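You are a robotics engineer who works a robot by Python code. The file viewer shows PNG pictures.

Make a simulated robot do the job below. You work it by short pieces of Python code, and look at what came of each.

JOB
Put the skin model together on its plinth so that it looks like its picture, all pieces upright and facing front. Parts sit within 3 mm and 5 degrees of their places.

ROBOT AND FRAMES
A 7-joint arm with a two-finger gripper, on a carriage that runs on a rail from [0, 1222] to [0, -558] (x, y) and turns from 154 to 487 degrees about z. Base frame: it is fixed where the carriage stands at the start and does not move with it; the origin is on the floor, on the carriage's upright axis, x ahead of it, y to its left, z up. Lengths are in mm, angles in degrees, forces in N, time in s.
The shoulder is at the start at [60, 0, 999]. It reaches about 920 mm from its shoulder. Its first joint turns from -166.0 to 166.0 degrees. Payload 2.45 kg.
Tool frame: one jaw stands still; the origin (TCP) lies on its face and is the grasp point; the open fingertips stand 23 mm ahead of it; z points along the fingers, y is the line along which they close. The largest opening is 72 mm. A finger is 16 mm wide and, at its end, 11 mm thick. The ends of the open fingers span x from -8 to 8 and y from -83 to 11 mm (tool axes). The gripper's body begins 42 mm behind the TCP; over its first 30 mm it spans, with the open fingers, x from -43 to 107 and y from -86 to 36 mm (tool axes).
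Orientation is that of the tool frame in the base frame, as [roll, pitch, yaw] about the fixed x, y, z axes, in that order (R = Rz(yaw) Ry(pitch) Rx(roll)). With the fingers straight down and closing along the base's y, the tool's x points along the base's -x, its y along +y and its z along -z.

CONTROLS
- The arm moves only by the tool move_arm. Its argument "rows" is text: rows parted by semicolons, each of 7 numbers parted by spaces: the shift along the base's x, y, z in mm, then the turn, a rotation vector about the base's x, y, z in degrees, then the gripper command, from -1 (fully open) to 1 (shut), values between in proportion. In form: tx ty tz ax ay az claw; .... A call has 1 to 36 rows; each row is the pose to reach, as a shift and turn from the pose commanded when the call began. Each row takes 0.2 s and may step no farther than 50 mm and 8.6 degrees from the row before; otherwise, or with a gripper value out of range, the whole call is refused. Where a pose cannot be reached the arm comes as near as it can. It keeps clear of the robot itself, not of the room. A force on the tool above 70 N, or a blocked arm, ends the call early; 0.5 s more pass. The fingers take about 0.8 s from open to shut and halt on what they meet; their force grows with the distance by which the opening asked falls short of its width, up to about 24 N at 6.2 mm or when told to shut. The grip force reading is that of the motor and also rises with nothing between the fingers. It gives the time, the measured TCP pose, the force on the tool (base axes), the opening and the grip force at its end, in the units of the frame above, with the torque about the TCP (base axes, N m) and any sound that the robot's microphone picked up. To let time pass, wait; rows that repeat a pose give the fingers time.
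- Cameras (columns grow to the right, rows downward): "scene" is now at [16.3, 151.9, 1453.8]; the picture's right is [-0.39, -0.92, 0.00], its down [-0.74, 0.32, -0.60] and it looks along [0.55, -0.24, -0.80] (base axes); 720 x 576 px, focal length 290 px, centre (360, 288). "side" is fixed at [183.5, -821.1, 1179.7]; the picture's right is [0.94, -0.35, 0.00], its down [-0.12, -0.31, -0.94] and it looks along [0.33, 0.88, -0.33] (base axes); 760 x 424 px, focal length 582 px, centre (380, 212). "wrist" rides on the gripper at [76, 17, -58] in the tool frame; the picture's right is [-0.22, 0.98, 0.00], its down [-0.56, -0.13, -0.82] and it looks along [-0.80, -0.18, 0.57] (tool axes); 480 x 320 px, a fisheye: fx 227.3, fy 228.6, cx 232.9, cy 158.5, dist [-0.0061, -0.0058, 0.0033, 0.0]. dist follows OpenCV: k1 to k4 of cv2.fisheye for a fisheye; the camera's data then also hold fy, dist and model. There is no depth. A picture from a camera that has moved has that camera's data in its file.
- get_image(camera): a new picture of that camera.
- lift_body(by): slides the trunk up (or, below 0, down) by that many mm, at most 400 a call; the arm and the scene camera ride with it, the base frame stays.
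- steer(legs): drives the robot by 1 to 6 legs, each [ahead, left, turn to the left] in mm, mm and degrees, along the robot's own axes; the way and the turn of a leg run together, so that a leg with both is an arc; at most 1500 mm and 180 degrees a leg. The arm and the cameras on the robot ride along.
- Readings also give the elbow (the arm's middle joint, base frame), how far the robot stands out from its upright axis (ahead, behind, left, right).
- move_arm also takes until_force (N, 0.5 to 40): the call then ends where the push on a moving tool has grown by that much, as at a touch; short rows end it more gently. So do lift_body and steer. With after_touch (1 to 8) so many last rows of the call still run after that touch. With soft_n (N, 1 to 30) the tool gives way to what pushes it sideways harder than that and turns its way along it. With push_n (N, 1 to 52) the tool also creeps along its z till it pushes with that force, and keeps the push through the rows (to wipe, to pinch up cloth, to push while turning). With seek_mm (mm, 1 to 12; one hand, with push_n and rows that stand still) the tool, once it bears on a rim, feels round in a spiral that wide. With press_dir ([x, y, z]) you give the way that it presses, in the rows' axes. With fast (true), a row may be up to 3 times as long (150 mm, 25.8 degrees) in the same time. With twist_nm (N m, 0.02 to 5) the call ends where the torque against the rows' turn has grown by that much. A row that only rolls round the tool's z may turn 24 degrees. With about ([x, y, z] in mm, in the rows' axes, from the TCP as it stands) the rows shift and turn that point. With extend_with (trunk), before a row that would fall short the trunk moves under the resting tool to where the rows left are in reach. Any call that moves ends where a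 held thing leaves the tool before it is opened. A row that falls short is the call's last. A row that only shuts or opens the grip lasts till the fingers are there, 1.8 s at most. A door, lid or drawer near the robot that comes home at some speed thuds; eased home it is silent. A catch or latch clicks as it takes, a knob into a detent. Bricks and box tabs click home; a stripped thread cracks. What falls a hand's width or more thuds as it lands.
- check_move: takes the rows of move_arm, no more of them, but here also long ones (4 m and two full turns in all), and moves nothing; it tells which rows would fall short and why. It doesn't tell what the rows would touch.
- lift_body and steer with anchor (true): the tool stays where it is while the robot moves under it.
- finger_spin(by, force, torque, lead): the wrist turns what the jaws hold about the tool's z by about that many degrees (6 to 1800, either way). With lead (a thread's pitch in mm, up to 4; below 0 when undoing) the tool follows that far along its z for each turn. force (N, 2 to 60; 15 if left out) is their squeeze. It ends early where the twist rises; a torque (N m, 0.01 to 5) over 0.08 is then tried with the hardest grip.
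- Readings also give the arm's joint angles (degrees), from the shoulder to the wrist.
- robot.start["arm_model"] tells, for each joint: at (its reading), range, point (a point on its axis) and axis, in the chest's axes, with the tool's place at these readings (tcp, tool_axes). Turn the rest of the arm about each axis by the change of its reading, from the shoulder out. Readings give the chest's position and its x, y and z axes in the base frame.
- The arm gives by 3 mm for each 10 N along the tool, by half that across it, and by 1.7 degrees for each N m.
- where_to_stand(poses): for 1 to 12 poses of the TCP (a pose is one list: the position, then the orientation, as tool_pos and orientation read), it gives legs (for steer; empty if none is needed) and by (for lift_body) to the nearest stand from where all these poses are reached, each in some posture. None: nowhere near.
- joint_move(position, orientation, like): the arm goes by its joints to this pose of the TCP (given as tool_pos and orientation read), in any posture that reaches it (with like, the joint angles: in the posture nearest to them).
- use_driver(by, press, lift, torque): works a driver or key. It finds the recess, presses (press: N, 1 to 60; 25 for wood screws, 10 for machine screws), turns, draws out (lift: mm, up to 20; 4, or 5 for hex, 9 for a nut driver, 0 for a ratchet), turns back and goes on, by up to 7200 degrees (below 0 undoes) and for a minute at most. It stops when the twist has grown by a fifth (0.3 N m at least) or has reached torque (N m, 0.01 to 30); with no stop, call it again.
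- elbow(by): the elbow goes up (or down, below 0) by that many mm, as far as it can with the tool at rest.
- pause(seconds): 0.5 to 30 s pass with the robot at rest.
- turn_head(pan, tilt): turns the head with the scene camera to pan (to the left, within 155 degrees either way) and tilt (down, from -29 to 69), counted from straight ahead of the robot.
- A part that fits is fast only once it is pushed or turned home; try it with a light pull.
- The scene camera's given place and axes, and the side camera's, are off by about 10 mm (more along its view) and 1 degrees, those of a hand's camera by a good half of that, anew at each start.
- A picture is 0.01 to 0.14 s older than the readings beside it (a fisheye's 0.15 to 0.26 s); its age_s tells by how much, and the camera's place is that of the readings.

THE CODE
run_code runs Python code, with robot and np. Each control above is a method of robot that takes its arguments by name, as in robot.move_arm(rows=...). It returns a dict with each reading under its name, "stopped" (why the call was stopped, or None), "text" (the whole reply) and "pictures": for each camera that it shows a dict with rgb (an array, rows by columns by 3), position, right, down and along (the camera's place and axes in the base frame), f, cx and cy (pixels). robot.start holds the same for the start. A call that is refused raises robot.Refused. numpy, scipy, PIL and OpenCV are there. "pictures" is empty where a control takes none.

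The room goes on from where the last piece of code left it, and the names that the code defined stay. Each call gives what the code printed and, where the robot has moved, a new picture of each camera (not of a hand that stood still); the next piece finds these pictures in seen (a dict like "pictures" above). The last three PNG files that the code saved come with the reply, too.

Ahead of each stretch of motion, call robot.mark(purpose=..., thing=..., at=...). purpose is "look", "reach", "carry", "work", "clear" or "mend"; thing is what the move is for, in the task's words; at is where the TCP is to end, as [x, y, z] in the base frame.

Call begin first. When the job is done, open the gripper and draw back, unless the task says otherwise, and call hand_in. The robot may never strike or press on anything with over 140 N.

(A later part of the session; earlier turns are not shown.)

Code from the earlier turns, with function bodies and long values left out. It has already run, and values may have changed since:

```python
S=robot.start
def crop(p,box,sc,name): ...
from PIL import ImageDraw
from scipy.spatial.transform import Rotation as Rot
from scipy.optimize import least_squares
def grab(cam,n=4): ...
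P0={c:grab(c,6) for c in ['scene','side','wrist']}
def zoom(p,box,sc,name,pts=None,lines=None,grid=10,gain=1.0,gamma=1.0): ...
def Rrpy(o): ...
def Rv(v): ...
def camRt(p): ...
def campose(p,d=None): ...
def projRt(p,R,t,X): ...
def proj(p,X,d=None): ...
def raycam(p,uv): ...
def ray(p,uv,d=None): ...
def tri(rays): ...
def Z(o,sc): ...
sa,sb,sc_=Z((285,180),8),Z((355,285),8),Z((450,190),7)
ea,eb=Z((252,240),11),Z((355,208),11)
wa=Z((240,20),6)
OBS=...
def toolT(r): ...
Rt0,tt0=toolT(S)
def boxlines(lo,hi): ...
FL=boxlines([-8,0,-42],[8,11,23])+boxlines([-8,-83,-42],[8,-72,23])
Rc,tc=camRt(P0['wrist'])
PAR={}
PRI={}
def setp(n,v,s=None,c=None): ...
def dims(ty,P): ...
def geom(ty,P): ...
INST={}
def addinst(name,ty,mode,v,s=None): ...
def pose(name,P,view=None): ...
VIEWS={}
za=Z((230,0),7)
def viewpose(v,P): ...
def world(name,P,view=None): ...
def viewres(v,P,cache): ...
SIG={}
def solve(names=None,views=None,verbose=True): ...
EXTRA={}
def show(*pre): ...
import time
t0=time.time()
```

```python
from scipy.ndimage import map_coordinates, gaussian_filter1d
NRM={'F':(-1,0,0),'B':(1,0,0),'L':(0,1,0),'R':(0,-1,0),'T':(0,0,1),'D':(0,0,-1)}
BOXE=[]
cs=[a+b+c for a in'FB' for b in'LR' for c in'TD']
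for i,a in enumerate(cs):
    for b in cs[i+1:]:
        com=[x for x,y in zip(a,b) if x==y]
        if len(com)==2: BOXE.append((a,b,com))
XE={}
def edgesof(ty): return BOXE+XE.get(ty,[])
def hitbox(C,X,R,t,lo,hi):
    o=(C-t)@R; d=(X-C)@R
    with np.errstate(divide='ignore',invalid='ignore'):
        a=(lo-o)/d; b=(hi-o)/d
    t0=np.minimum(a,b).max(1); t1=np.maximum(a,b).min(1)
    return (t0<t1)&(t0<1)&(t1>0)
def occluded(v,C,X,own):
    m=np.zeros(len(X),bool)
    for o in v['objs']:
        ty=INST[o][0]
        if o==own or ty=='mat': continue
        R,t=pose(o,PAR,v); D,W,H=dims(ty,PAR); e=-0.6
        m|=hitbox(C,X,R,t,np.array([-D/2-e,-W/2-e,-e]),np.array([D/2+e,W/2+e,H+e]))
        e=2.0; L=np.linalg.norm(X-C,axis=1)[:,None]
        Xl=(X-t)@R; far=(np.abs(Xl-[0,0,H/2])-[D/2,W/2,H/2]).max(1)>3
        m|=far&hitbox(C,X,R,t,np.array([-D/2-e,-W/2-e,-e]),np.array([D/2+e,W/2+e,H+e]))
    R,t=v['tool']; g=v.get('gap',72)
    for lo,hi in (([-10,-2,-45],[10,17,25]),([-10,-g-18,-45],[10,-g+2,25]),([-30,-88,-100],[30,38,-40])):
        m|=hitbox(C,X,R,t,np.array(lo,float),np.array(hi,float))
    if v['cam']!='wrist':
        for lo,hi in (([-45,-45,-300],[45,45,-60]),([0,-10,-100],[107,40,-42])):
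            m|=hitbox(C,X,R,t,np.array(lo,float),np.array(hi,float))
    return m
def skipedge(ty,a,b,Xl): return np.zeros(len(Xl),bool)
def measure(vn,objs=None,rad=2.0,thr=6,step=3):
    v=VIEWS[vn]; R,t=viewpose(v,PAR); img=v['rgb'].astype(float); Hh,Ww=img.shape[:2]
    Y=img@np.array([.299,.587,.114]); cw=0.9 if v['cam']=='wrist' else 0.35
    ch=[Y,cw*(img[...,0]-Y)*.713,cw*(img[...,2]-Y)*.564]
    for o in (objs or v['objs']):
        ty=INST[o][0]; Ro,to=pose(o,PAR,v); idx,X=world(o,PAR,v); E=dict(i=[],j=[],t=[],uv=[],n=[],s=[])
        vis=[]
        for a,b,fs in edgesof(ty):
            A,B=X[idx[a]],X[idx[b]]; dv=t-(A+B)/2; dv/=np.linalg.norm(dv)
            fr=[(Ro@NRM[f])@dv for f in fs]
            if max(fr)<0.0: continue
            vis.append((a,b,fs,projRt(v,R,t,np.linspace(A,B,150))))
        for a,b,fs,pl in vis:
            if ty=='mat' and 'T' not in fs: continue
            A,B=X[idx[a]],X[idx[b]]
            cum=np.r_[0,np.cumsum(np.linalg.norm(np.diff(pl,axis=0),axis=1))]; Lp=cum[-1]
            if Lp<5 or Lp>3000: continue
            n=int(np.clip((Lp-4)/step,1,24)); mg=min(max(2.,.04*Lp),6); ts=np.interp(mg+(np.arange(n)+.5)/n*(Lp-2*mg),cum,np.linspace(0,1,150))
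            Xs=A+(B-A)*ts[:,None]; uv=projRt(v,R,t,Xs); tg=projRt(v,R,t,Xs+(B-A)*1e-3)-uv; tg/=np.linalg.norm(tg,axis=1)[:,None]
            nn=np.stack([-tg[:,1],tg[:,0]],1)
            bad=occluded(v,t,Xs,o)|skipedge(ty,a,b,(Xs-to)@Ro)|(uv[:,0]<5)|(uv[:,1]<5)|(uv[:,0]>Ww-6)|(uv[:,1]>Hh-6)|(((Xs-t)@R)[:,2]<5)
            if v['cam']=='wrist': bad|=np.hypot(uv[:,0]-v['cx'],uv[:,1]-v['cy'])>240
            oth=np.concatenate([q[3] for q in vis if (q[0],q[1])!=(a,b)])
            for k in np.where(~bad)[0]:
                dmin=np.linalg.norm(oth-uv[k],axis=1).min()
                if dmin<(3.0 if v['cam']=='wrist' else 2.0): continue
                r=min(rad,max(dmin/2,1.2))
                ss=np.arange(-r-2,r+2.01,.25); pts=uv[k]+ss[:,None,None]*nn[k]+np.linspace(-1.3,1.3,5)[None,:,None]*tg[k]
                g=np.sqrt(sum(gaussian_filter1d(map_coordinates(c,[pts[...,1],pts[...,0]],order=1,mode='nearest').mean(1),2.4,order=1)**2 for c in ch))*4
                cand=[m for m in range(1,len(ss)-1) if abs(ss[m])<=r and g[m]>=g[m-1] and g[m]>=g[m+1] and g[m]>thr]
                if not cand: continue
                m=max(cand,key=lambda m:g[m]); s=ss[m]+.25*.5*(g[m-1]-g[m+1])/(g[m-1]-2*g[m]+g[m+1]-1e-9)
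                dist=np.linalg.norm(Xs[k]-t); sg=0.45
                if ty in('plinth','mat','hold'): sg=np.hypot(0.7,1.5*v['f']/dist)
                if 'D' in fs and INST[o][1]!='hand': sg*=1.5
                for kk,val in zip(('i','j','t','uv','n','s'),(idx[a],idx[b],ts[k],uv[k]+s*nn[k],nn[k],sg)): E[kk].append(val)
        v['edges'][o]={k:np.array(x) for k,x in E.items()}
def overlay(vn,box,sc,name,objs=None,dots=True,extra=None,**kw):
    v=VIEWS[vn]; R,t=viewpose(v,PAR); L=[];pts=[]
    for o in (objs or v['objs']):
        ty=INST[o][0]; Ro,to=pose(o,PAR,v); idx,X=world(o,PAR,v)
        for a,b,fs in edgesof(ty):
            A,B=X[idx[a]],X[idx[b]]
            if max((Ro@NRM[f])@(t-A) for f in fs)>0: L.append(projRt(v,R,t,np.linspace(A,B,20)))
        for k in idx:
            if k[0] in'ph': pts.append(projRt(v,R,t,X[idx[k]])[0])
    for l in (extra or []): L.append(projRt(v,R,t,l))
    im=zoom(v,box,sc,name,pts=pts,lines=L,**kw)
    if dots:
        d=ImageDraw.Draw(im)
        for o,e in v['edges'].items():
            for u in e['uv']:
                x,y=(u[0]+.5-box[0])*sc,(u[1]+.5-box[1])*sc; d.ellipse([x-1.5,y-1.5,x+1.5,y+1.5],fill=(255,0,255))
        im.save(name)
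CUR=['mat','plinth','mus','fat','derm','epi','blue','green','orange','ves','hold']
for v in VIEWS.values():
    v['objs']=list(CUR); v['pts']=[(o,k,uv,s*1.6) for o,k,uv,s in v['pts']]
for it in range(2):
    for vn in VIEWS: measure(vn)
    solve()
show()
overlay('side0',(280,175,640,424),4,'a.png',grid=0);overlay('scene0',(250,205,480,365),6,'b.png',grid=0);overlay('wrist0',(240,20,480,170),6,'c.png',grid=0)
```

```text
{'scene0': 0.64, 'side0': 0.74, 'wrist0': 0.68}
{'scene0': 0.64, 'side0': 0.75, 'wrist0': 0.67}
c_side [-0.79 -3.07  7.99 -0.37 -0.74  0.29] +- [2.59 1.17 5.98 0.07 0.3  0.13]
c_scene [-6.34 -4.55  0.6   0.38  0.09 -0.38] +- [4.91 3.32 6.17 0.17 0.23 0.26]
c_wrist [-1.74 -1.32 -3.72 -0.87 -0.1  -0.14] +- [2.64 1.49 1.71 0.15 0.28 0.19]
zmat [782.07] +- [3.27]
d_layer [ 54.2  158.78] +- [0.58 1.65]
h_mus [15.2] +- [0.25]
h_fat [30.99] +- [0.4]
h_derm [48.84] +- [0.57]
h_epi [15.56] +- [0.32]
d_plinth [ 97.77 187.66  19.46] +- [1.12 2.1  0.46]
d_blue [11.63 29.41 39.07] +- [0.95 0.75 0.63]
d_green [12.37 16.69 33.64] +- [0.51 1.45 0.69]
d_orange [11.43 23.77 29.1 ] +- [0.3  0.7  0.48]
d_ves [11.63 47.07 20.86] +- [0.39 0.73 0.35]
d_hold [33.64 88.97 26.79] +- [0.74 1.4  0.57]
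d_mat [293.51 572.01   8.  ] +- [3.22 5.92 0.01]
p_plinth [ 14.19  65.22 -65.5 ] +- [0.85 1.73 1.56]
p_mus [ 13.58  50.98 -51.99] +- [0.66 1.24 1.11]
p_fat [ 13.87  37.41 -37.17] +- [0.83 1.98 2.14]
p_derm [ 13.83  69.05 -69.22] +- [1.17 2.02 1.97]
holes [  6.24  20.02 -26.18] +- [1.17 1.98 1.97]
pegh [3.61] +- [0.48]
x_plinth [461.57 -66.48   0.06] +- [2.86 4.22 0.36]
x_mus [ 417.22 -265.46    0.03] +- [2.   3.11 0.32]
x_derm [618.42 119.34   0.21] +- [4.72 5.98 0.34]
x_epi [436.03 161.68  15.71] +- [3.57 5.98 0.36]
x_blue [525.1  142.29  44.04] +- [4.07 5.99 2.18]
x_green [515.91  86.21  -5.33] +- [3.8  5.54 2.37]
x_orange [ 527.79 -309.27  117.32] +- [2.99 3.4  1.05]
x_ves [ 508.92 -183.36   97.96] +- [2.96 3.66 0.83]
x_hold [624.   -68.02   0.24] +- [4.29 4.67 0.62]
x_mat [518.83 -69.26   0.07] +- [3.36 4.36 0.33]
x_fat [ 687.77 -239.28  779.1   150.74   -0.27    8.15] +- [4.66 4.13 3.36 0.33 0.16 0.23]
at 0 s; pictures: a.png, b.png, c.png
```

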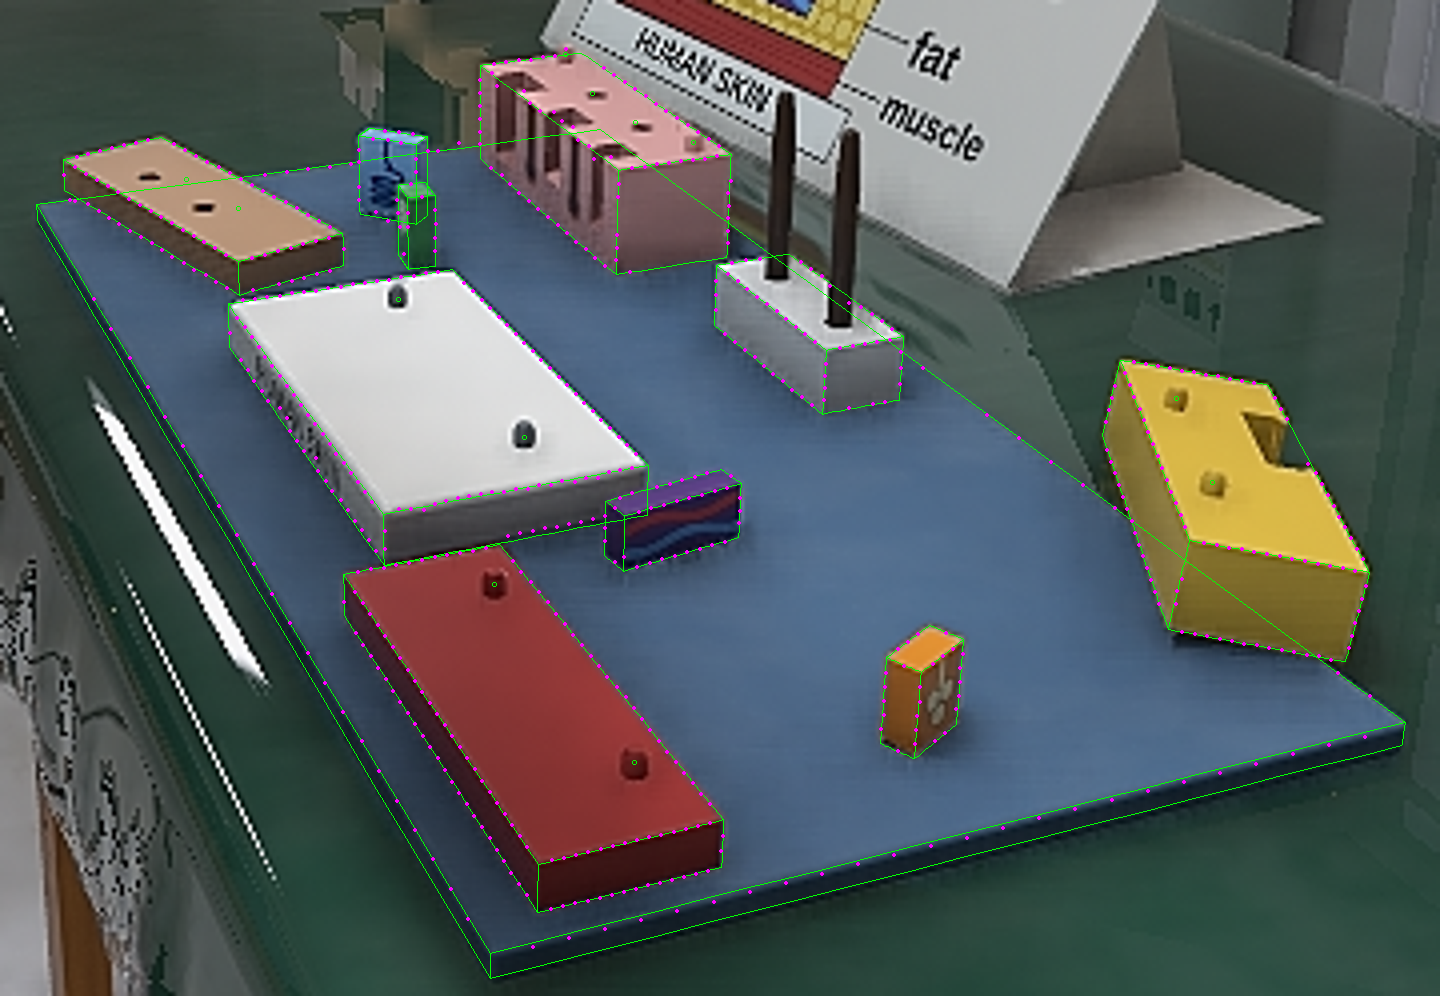

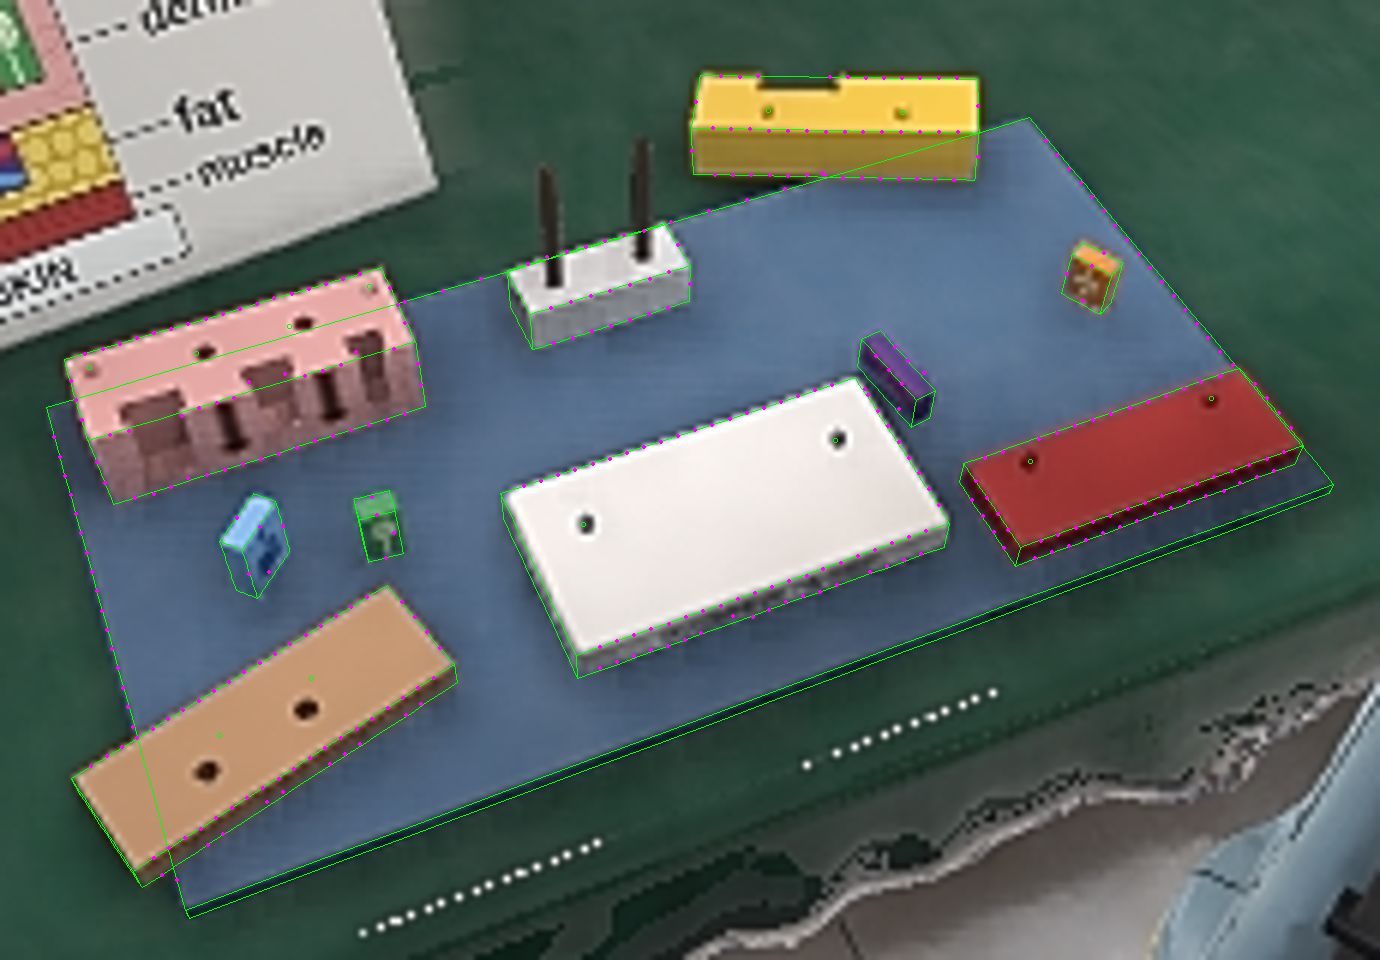

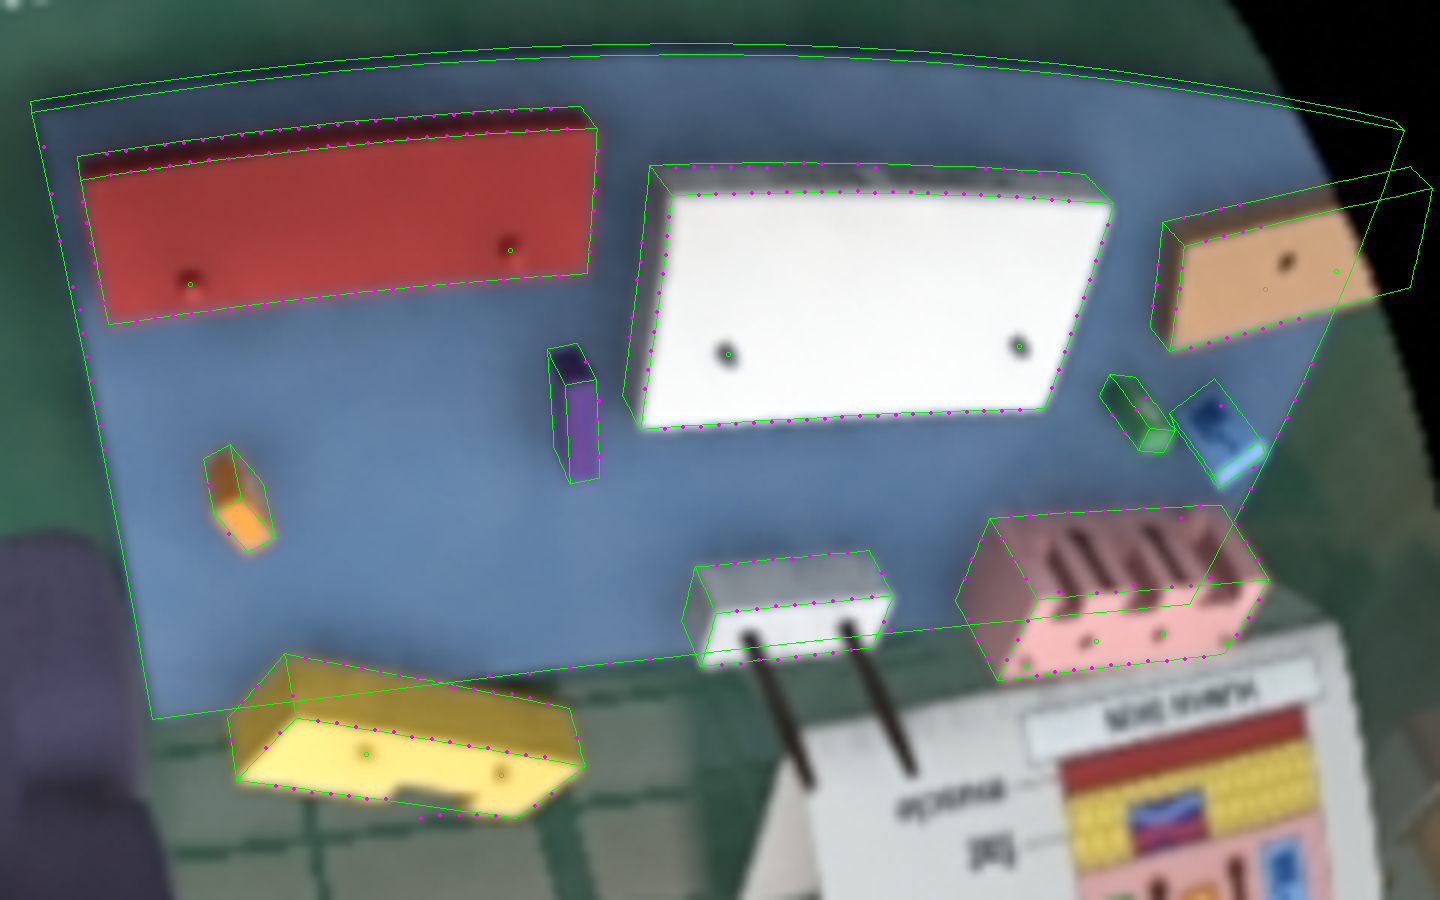

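```python
sw=str.maketrans('FBLR','BFRL')
for v in VIEWS.values():
    v['pts']=[(o,k.translate(sw) if o=='epi' else k,uv,s) for o,k,uv,s in v['pts']]
PAR['x_epi'][2]+=180; PRI['x_epi'][0][2]+=180
for vn in VIEWS: measure(vn)
solve(); show('holes','x_epi','c_','zmat')
def vray(vn,uv):
    v=VIEWS[vn]; R,t=viewpose(v,PAR); return t,R@raycam(v,uv)
def onz(vn,uv,z):
    t,d=vray(vn,uv); return t+d*(z-t[2])/d[2]
ca=Z((130,130),6); cb=Z((415,65),7)
for n,a,b in [('TL',ca(68,303),cb(403,36)),('TR',ca(980,70),cb(1385,197)),('BR',ca(1160,635),cb(818,1283)),('BL',ca(405,914),cb(0,835)),('hairL',Z((250,200),6)(546,195),sc_(185,56)),('hairR',eb(23,222),sc_(299,120))]:
    print(n,tri([vray('scene0',a),vray('side0',b)]))
DOWN=np.diag([-1,1,-1.])
def Rpsi(psi): return Rv([0,0,psi])@DOWN
def rpy(R): return Rot.from_matrix(R).as_euler('xyz',degrees=True)
poses=[[388,-265,808,*rpy(Rpsi(90))],[435,-66,828,*rpy(Rpsi(90))],[664,-226,815,*rpy(Rpsi(60.7))],[489,-66,850,*rpy(Rpsi(-90))],[591,119,830,*rpy(Rpsi(90))],[462,169,808,*rpy(Rpsi(-74))],[509,-183,818,*rpy(Rpsi(8))],[468,-50,1030,*rpy(Rpsi(90))]]
print(robot.where_to_stand(poses=[[float(x) for x in p] for p in poses])['text'])
print(robot.check_move(rows='113 86 -230 0 0 90 -1; 113 86 -292 0 0 90 -1; 163 285 -250 0 0 90 -1; 392 125 -285 0 0 61 -1; 217 285 -250 0 0 -90 -1')['text'])
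```

```text
{'scene0': 0.42, 'side0': 0.48, 'wrist0': 0.56}
c_side [-0.84 -3.1   8.11 -0.37 -0.73  0.28] +- [2.58 1.17 5.97 0.07 0.3  0.13]
c_scene [-6.32 -4.73  0.42  0.37  0.08 -0.39] +- [4.91 3.32 6.17 0.17 0.23 0.26]
c_wrist [-1.76 -1.38 -3.65 -0.89 -0.09 -0.14] +- [2.64 1.49 1.71 0.15 0.28 0.19]
zmat [782.14] +- [3.27]
holes [  6.02  15.78 -33.21] +- [0.71 1.13 1.21]
x_epi [436.11 161.45 195.7 ] +- [3.57 5.97 0.36]
TL (array([ 853.93918529,  408.33787004, 1030.37094618]), [np.float64(0.8596432547676627), np.float64(0.8596432547671493)])
TR (array([ 901.45194127,   -2.61280683, 1030.46018028]), [np.float64(0.12073314311621151), np.float64(0.12073314311604247)])
BR (array([752.19009669, -20.93883663, 773.53042714]), [np.float64(0.8163241179719608), np.float64(0.816324117972195)])
BL (array([704.22569   , 389.57847055, 777.11598026]), [np.float64(1.3442817663146185), np.float64(1.3442817663146718)])
hairL (array([624.32311285, -42.76616693, 888.03373539]), [np.float64(0.12848034569614336), np.float64(0.12848034569611935)])
hairR (array([623.9696667 , -92.69119929, 888.55424891]), [np.float64(0.5134513414815352), np.float64(0.5134513414817629)])
legs: []
by: 0.0
every row is in reach
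at 0 s; pictures: scene, wrist, side
```

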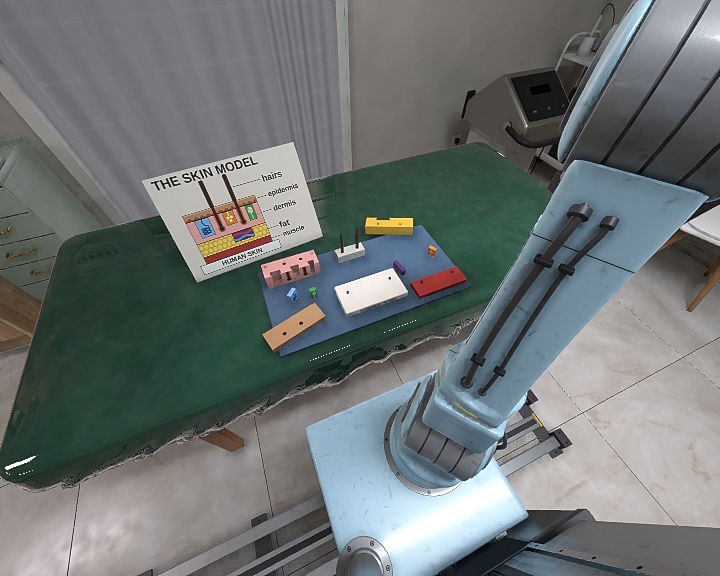

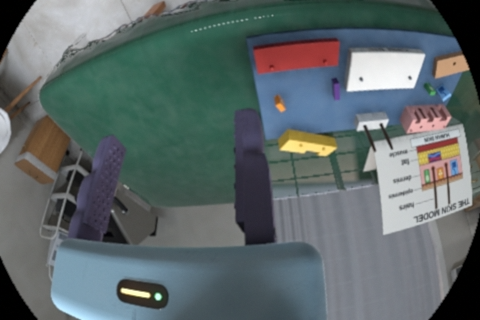

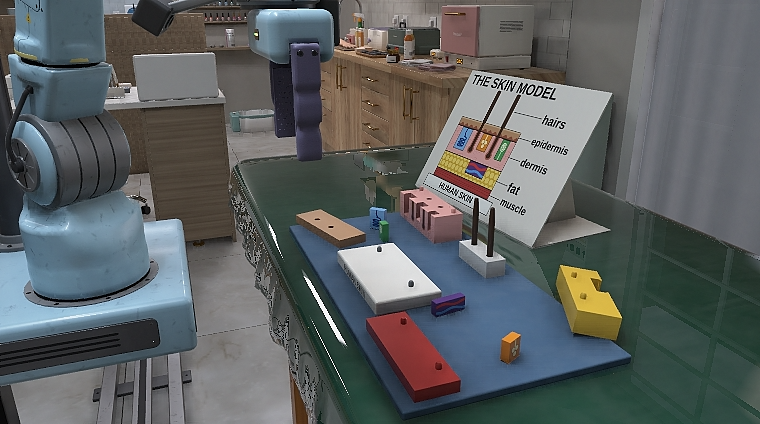

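```python
LAST=dict(S); LOG=[]
CMD={'p':np.array([272.0,-351.2,1100.7]),'R':Rpsi(0),'g':-1.0}
def g_of(gap): return float(np.clip(1-2*gap/72.,-1,1))
def plan(wps,v=42.,w=7.8,blend=25.,ramp=1.5,g=None,gspan=(0.,1.)):
    # wps: list of (pos,R or None); returns absolute list of (p, rotvec rel. to CMD, grip)
    Q=[np.r_[CMD['p'],0,0,0]]
    for p,R in wps: Q.append(np.r_[p,Q[-1][3:] if R is None else np.degrees(Rot.from_matrix(R@CMD['R'].T).as_rotvec())])
    pts=[Q[0]]
    for i in range(1,len(Q)-1):
        la=np.linalg.norm((Q[i]-Q[i-1])[:3]); lb=np.linalg.norm((Q[i+1]-Q[i])[:3]); b=blend[i-1] if np.ndim(blend) else blend
        a=Q[i]+(Q[i-1]-Q[i])*min(.5,b/max(la,1e-6)); c=Q[i]+(Q[i+1]-Q[i])*min(.5,b/max(lb,1e-6))
        for s in np.linspace(0,1,12): pts.append((1-s)**2*a+2*s*(1-s)*Q[i]+s*s*c)
    pts.append(Q[-1]); pts=np.array(pts); d=np.diff(pts,axis=0)
    cum=np.r_[0,np.cumsum(np.maximum(np.linalg.norm(d[:,:3],axis=1)/v,np.linalg.norm(d[:,3:],axis=1)/w)+1e-9)]
    n=int(np.ceil(cum[-1]+ramp)); tt=(np.arange(n*20)+.5)/20; vel=np.minimum(1,np.minimum(tt,n-tt)/max(ramp,1e-3)); s=np.cumsum(vel); s=s/s[-1]*cum[-1]; s=s[19::20]
    out=np.stack([np.interp(s,cum,pts[:,k]) for k in range(6)],1); out[:,:3]-=CMD['p']
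    fr=np.clip((s/cum[-1]-gspan[0])/(gspan[1]-gspan[0]),0,1)
    gs=np.full(n,CMD['g']) if g is None else np.where(fr>0,g,CMD['g'])
    return np.c_[out,gs]
def rowtxt(rows): return '; '.join(' '.join('%.3f'%x for x in r) for r in rows)
def run(rows,quiet=False,**kw):
    global LAST
    rows=np.array(rows,float); r=robot.move_arm(rows=rowtxt(rows),**kw); LAST=r
    if r['stopped']:
        CMD['R'],CMD['p']=toolT(r); CMD['g']=rows[-1][6]
    else:
        CMD['p']=CMD['p']+rows[-1][:3]; CMD['R']=Rv(rows[-1][3:6])@CMD['R']; CMD['g']=rows[-1][6]
    LOG.append((dict(CMD),{k:v for k,v in r.items() if k!='pictures'}))
    if not quiet:
        print(len(rows),'rows; cmd',CMD['p'].round(1),rpy(CMD['R']).round(1),'stopped',r['stopped'])
        print('  '+' | '.join(l for l in r['text'].split('\n') if not l.startswith(('stands out','chest axes','head pan','robot x','trunk'))))
    return r
def addview(tag,cams=('wrist','side','scene'),n=5):
    for c in cams:
        v=grab(c,n if c=='wrist' else 2); v['cam']=c; v['tool']=toolT(LAST); v['gap']=LAST['finger_gap']; v['cmd']=dict(CMD)
        v['pts']=[];v['edges']={};v['toolpts']=[];v['objs']=list(CUR); VIEWS[c+tag]=v
        if c=='wrist':
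            Rc,tc=camRt(v); Rt,tt=v['tool']; print('cam in tool',((tc-tt)@Rt).round(2),np.degrees(Rot.from_matrix((Rt.T@Rc)@(Rt0.T@camRt(P0['wrist'])[0]).T).as_rotvec()).round(2))
tgt=[383,-265,865]
robot.mark(purpose='reach',thing='muscle layer',at=[390,-265,808])
rows=plan([([378,-269,920],Rpsi(90)),(tgt,None)])
r=run(rows); addview('1')
overlay('wrist1',(0,0,480,320),3,'a.png',grid=0)
```

```text
15 rows; cmd [ 383. -265.  865.] [180.   0. -90.] stopped None
  clock: 3.5 | tool_pos: [383.5, -264.0, 864.8] | orientation: [179.8, 0.2, -90.2] | ft_force: [-0.5, 0.3, 0.5] | moment: [0.0, -0.03, 0.02] | finger_gap: 71.9 | grip_force: 0.2 | joint angles: [47.2, 32.2, 9.8, 123.2, -19.5, 29.7, -125.3] | elbow: [232.7, -178.3, 1320.8] | joints allow a turn about the tool's z of: [360.0, -80.0] | chest position: [0.3, 0.2, 999.9]
cam in tool [ 76.96  18.54 -59.2 ] [ 0.04  0.05 -0.03]
at 4 s; pictures: scene, wrist, side, a.png
```

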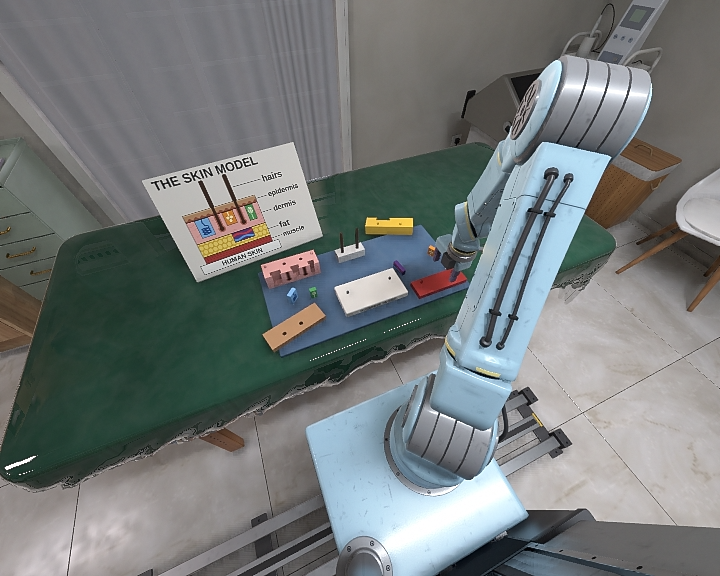

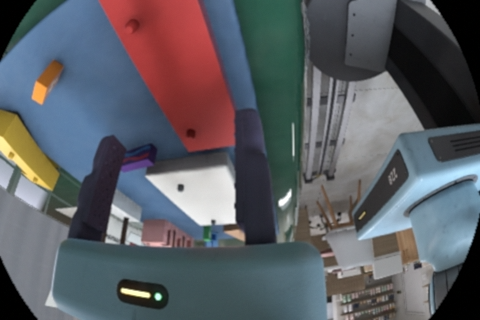

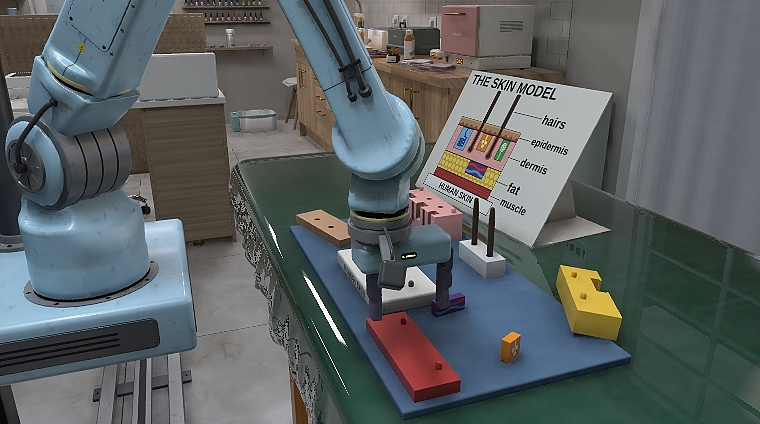

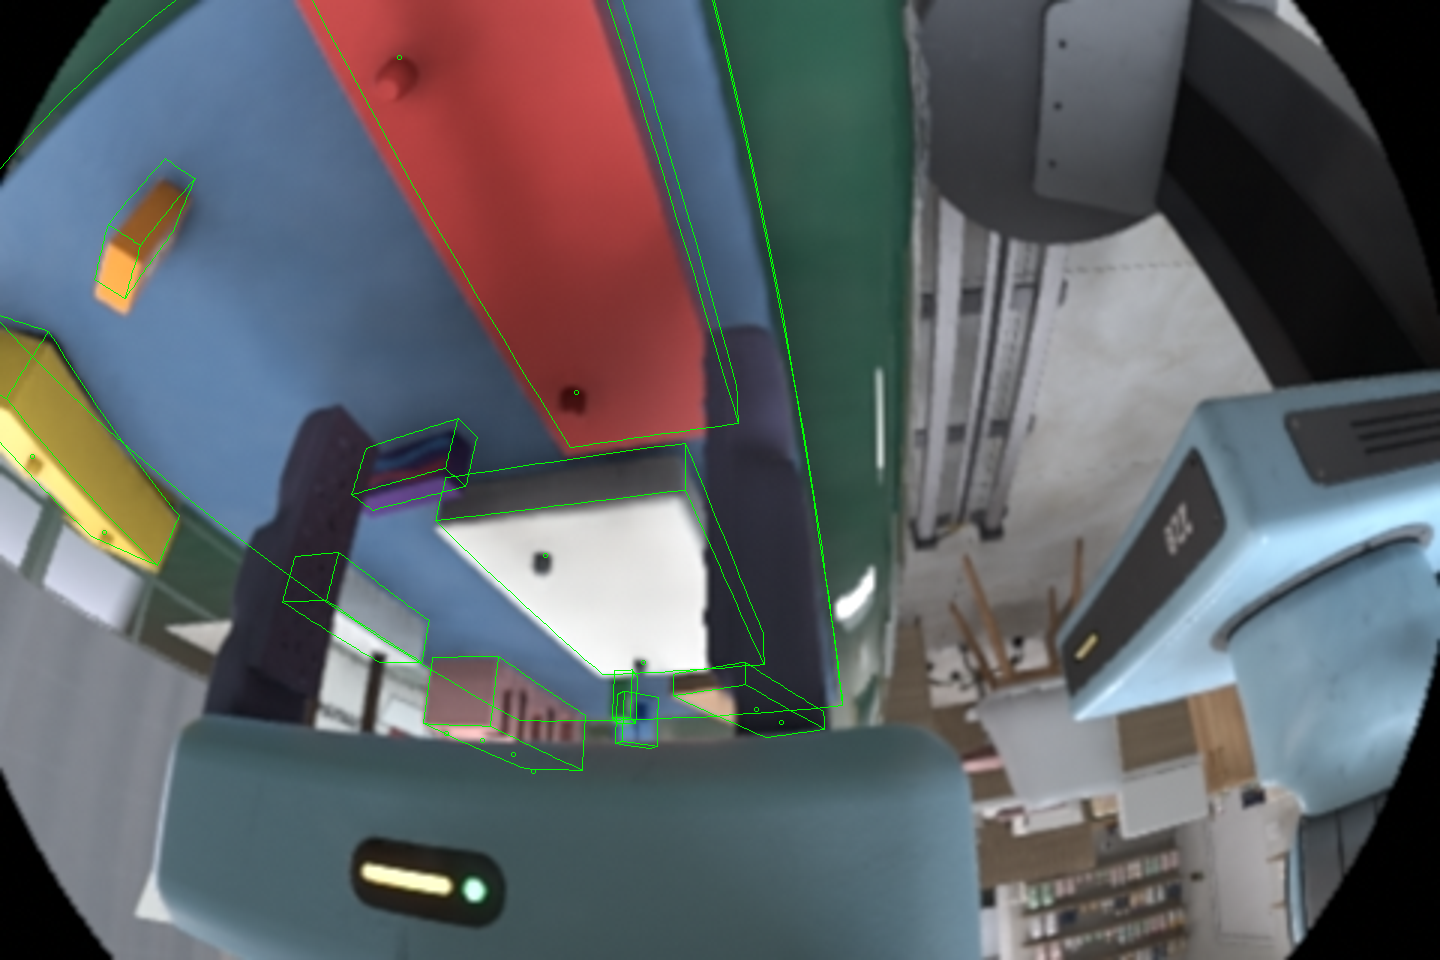

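```python
RCT=Rt0.T@camRt(P0['wrist'])[0]; RCT=Rv([.02,.025,-.015])@RCT; TCT=np.array([76.1,17.35,-58.3])
def toolfromcam(p):
    Rc,tc=camRt(p); R=Rc@RCT.T; return R,tc-R@TCT
for tag in '01':
    T=toolfromcam(VIEWS['wrist'+tag])
    for c in('wrist','side','scene'): VIEWS[c+tag]['read']=VIEWS[c+tag]['tool']; VIEWS[c+tag]['tool']=T
    setp('j_'+tag,np.zeros(6),[.25,.25,.25,.05,.05,.05]); VIEWS['wrist'+tag]['jit']='j_'+tag
    print(T[1],rpy(T[0]))
CMD['p']=CMD['p']+VIEWS['wrist0']['tool'][1]-np.array([272.0,-351.2,1100.7]); print(CMD['p'])
w3=Z((0,0),3)
v=VIEWS['wrist1']
v['pts']=[(o,k,np.array(w3(*uv)),s) for o,k,uv,s in [('mus','pR',(397,79),2),('mus','pL',(572,401),1.5),('plinth','pR',(542,563),1),('plinth','BRT',(437,528),1.5),('orange','FRT',(94,297),1.2),('orange','BRT',(126,315),1.2),('fat','BRT',(157,573),1.2)]]
USE=['scene0','side0','wrist0','wrist1']
solve(views=USE)
for it in range(2):
    for vn in USE: measure(vn)
    solve(views=USE)
show()
overlay('wrist1',(0,0,480,320),3,'a.png',grid=0,extra=[l@v['tool'][0].T+v['tool'][1] for l in FL])
overlay('side1',(340,210,480,340),9,'b.png',grid=10,extra=[l@v['tool'][0].T+v['tool'][1] for l in FL],gamma=.7)
```

```text
[ 270.92089009 -351.84784819 1100.79696127] [179.87999672   0.02497116 179.98495203]
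[ 382.30541145 -264.8794967   865.67419653] [179.81626068   0.1726185  -90.18219401]
[ 381.92089009 -265.64784819  865.09696127]
{'scene0': 0.42, 'side0': 0.48, 'wrist0': 0.56, 'wrist1': 0.37}
{'scene0': 0.39, 'side0': 0.49, 'wrist0': 0.57, 'wrist1': 0.76}
{'scene0': 0.39, 'side0': 0.49, 'wrist0': 0.52, 'wrist1': 0.71}
c_side [-1.96 -3.19  8.6  -0.32 -0.74  0.14] +- [2.32 0.95 2.05 0.05 0.23 0.11]
c_scene [-6.49 -2.62 -3.26  0.42 -0.17 -0.42] +- [3.03 2.36 2.75 0.13 0.2  0.2 ]
c_wrist [-0.46 -4.12 -3.87 -1.16  0.14 -0.07] +- [0.6  1.03 0.78 0.07 0.21 0.15]
zmat [781.29] +- [1.44]
d_layer [ 54.53 159.24] +- [0.22 0.61]
h_mus [15.11] +- [0.18]
h_fat [31.09] +- [0.21]
h_derm [49.08] +- [0.29]
h_epi [15.5] +- [0.28]
d_plinth [ 98.39 188.19  19.39] +- [0.54 1.01 0.37]
d_blue [11.71 29.48 39.13] +- [0.95 0.7  0.5 ]
d_green [12.44 16.72 33.69] +- [0.5  1.45 0.6 ]
d_orange [11.68 23.35 28.95] +- [0.17 0.41 0.29]
d_ves [11.61 47.21 20.76] +- [0.25 0.51 0.23]
d_hold [33.85 89.19 26.94] +- [0.64 1.09 0.43]
d_mat [295.21 574.14   8.  ] +- [1.25 2.23 0.01]
p_plinth [ 14.28  65.47 -65.59] +- [0.77 1.62 1.31]
p_mus [ 13.53  50.87 -51.92] +- [0.57 1.02 0.83]
p_fat [ 13.98  37.73 -37.06] +- [0.82 1.94 2.1 ]
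p_derm [ 13.84  69.24 -69.6 ] +- [1.16 1.92 1.87]
holes [  6.01  15.84 -33.36] +- [0.71 1.12 1.17]
pegh [3.64] +- [0.47]
x_plinth [462.01 -62.71   0.13] +- [1.17 1.34 0.31]
x_mus [ 417.63 -262.5     0.1 ] +- [0.57 0.77 0.26]
x_derm [619.44 124.55   0.3 ] +- [2.16 2.24 0.29]
x_epi [436.12 165.96 195.78] +- [2.   1.97 0.31]
x_blue [525.63 147.17  44.17] +- [2.08 2.16 2.19]
x_green [516.43  90.8   -5.25] +- [1.86 2.04 2.38]
x_orange [ 529.07 -305.77  115.63] +- [0.93 1.15 0.59]
x_ves [ 509.83 -179.77   98.45] +- [0.97 1.19 0.64]
x_hold [625.33 -63.68   0.24] +- [1.63 1.88 0.59]
x_mat [519.6  -64.97   0.16] +- [1.33 1.5  0.27]
x_fat [ 689.79 -235.17  778.38  150.82   -0.24    7.98] +- [1.6  1.87 1.6  0.27 0.13 0.19]
j_0 [ 0.    0.   -0.02 -0.02  0.01 -0.01] +- [0.25 0.25 0.25 0.05 0.05 0.04]
j_1 [ 0.   -0.02 -0.    0.02  0.01  0.01] +- [0.25 0.25 0.25 0.05 0.05 0.04]
at 4 s; pictures: a.png, b.png
```

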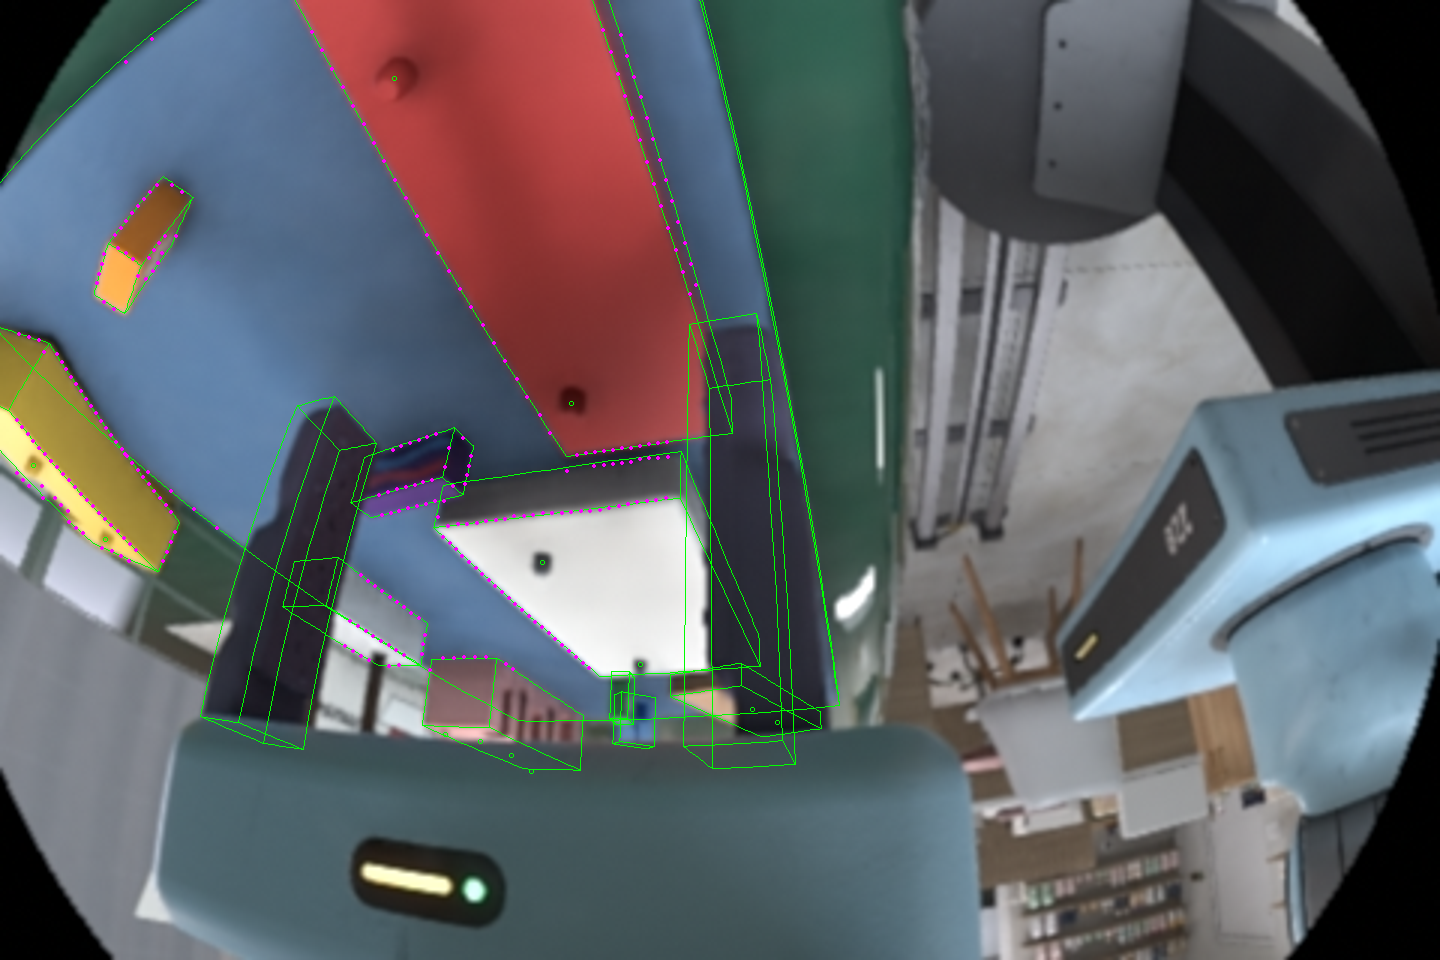

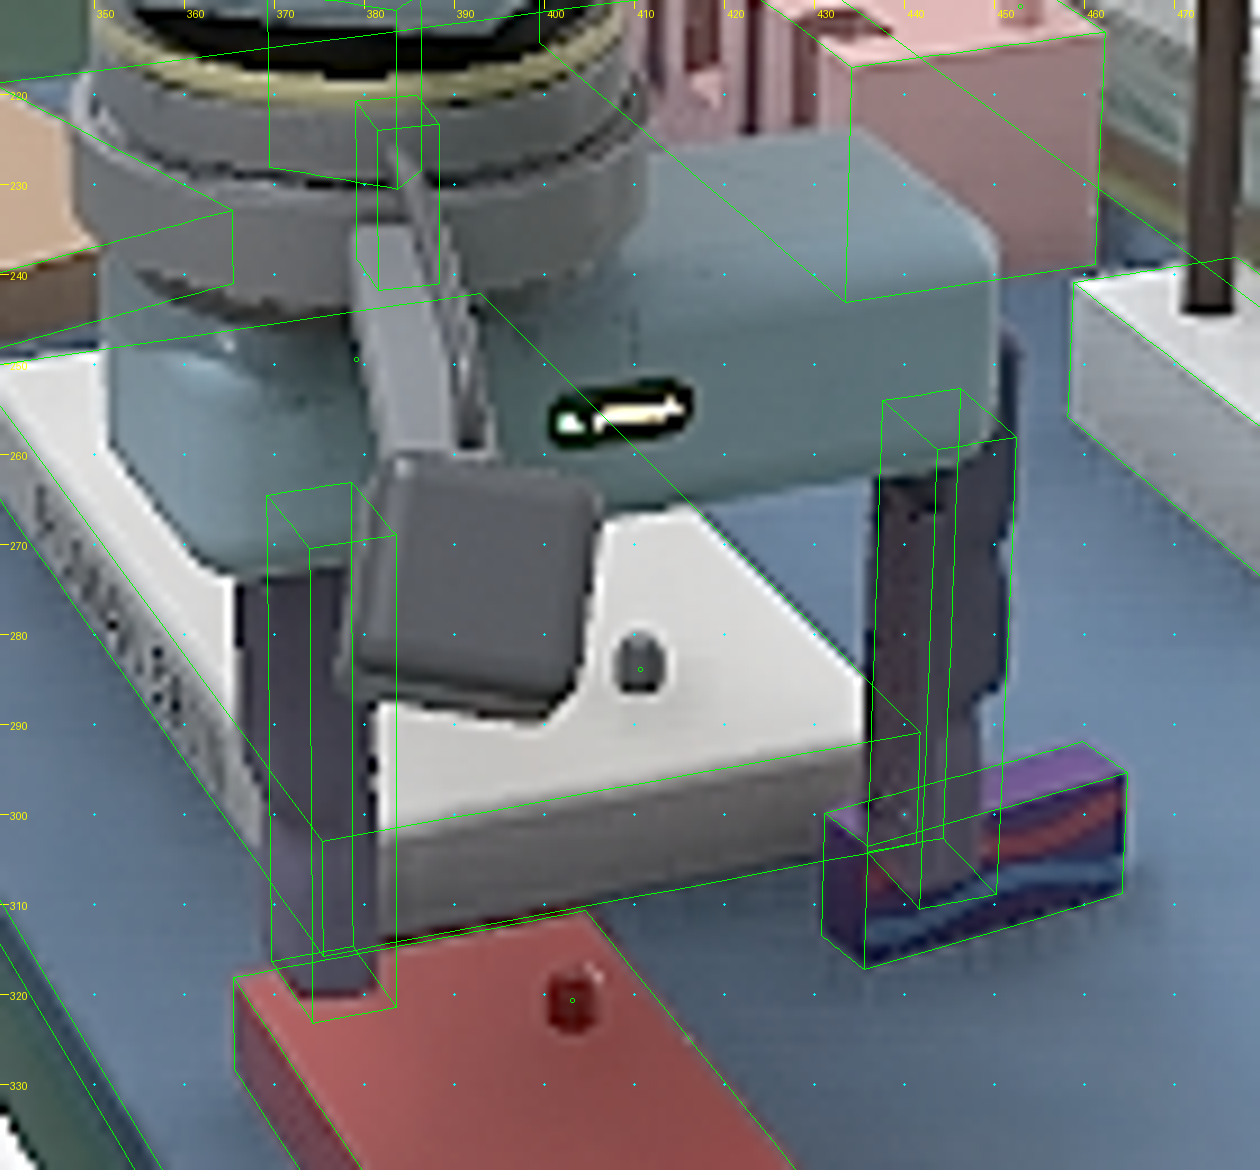

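```python
def TOOL(r=None):
    r=r or LAST; return toolfromcam(r['pictures']['wrist'] if 'wrist' in r.get('pictures',{}) else robot.get_image(camera='wrist')['pictures']['wrist'])
def run(rows,quiet=False,**kw):
    global LAST
    rows=np.array(rows,float); r=robot.move_arm(rows=rowtxt(rows),**kw); LAST=r; T=TOOL(r)
    if r['stopped']:
        CMD['R'],CMD['p']=T; CMD['g']=rows[-1][6]
    else:
        CMD['p']=CMD['p']+rows[-1][:3]; CMD['R']=Rv(rows[-1][3:6])@CMD['R']; CMD['g']=rows[-1][6]
    LOG.append((dict(CMD),T,{k:v for k,v in r.items() if k!='pictures'}))
    if not quiet:
        print(len(rows),'rows; cmd',CMD['p'].round(1),rpy(CMD['R']).round(1),'| true',T[1].round(2),rpy(T[0]).round(2),'| stopped',r['stopped'])
        print('  '+' | '.join(l for l in r['text'].split('\n') if not l.startswith(('stands out','chest axes','head pan','robot x','trunk','elbow'))))
    return r
def addview(tag,cams=('wrist','side','scene'),n=5):
    for c in cams:
        v=grab(c,n if c=='wrist' else 2); v['cam']=c
        if c=='wrist': T=toolfromcam(v); setp('j_'+tag,np.zeros(6),[.25,.25,.25,.05,.05,.05]); v['jit']='j_'+tag
        v['tool']=T; v['read']=toolT(LAST); v['gap']=LAST['finger_gap']; v['cmd']=dict(CMD)
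        v['pts']=[];v['edges']={};v['toolpts']=[];v['objs']=list(CUR); VIEWS[c+tag]=v
def fingers(vn):
    v=VIEWS[vn]; g=v['gap']
    return [l@v['tool'][0].T+v['tool'][1] for l in boxlines([-8,0,-42],[8,11,23])+boxlines([-8,-g-11,-42],[8,-g,23])]
r=run(plan([([384,-263,835],None),([386,-263,807.3],None)],v=22))
addview('2')
USE.append('wrist2')
for it in range(2):
    measure('wrist2',rad=3); solve(views=USE)
show('c_','zmat','x_mus','x_plinth','d_layer','h_mus','j_')
overlay('wrist2',(0,0,480,320),3,'a.png',grid=0,extra=fingers('wrist2'))
```

```text
5 rows; cmd [ 386.  -263.   807.3] [180.   0. -90.] | true [ 387.35 -260.45  806.42] [179.9    0.19 -90.15] | stopped None
  clock: 4.9 | tool_pos: [386.3, -262.2, 806.0] | orientation: [179.8, 0.3, -90.2] | ft_force: [0.0, 0.5, -1.5] | moment: [0.0, -0.01, 0.03] | finger_gap: 71.9 | grip_force: 0.0 | joint angles: [44.2, 39.9, 6.9, 123.4, -19.6, 20.3, -119.9] | joints allow a turn about the tool's z of: [360.0, -90.0] | chest position: [0.5, 0.2, 999.9]
{'scene0': 0.4, 'side0': 0.5, 'wrist0': 0.53, 'wrist1': 0.73, 'wrist2': 2.11}
{'scene0': 0.39, 'side0': 0.5, 'wrist0': 0.53, 'wrist1': 0.74, 'wrist2': 0.78}
c_side [-0.74 -2.43  0.24 -0.33 -0.73  0.15] +- [2.34 0.96 1.63 0.05 0.23 0.1 ]
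c_scene [-10.94  -1.15 -12.7    0.4   -0.23  -0.41] +- [2.98 2.35 2.39 0.13 0.2  0.2 ]
c_wrist [-1.55 -5.46 -4.63 -1.25  0.24  0.01] +- [0.52 1.   0.78 0.06 0.21 0.15]
zmat [776.7] +- [1.3]
d_layer [ 55.41 161.87] +- [0.17 0.49]
h_mus [15.29] +- [0.16]
x_plinth [464.74 -58.88   0.13] +- [1.08 1.22 0.3 ]
x_mus [ 419.78 -261.44    0.11] +- [0.47 0.74 0.25]
j_0 [ 0.    0.01  0.17 -0.01 -0.02  0.  ] +- [0.25 0.25 0.25 0.05 0.05 0.04]
j_1 [ 0.56  0.32 -1.1  -0.02  0.06  0.06] +- [0.19 0.2  0.2  0.04 0.04 0.04]
j_2 [-0.55 -0.35  0.9   0.01 -0.05 -0.05] +- [0.19 0.2  0.21 0.04 0.04 0.04]
at 5 s; pictures: scene, wrist, side, a.png
```

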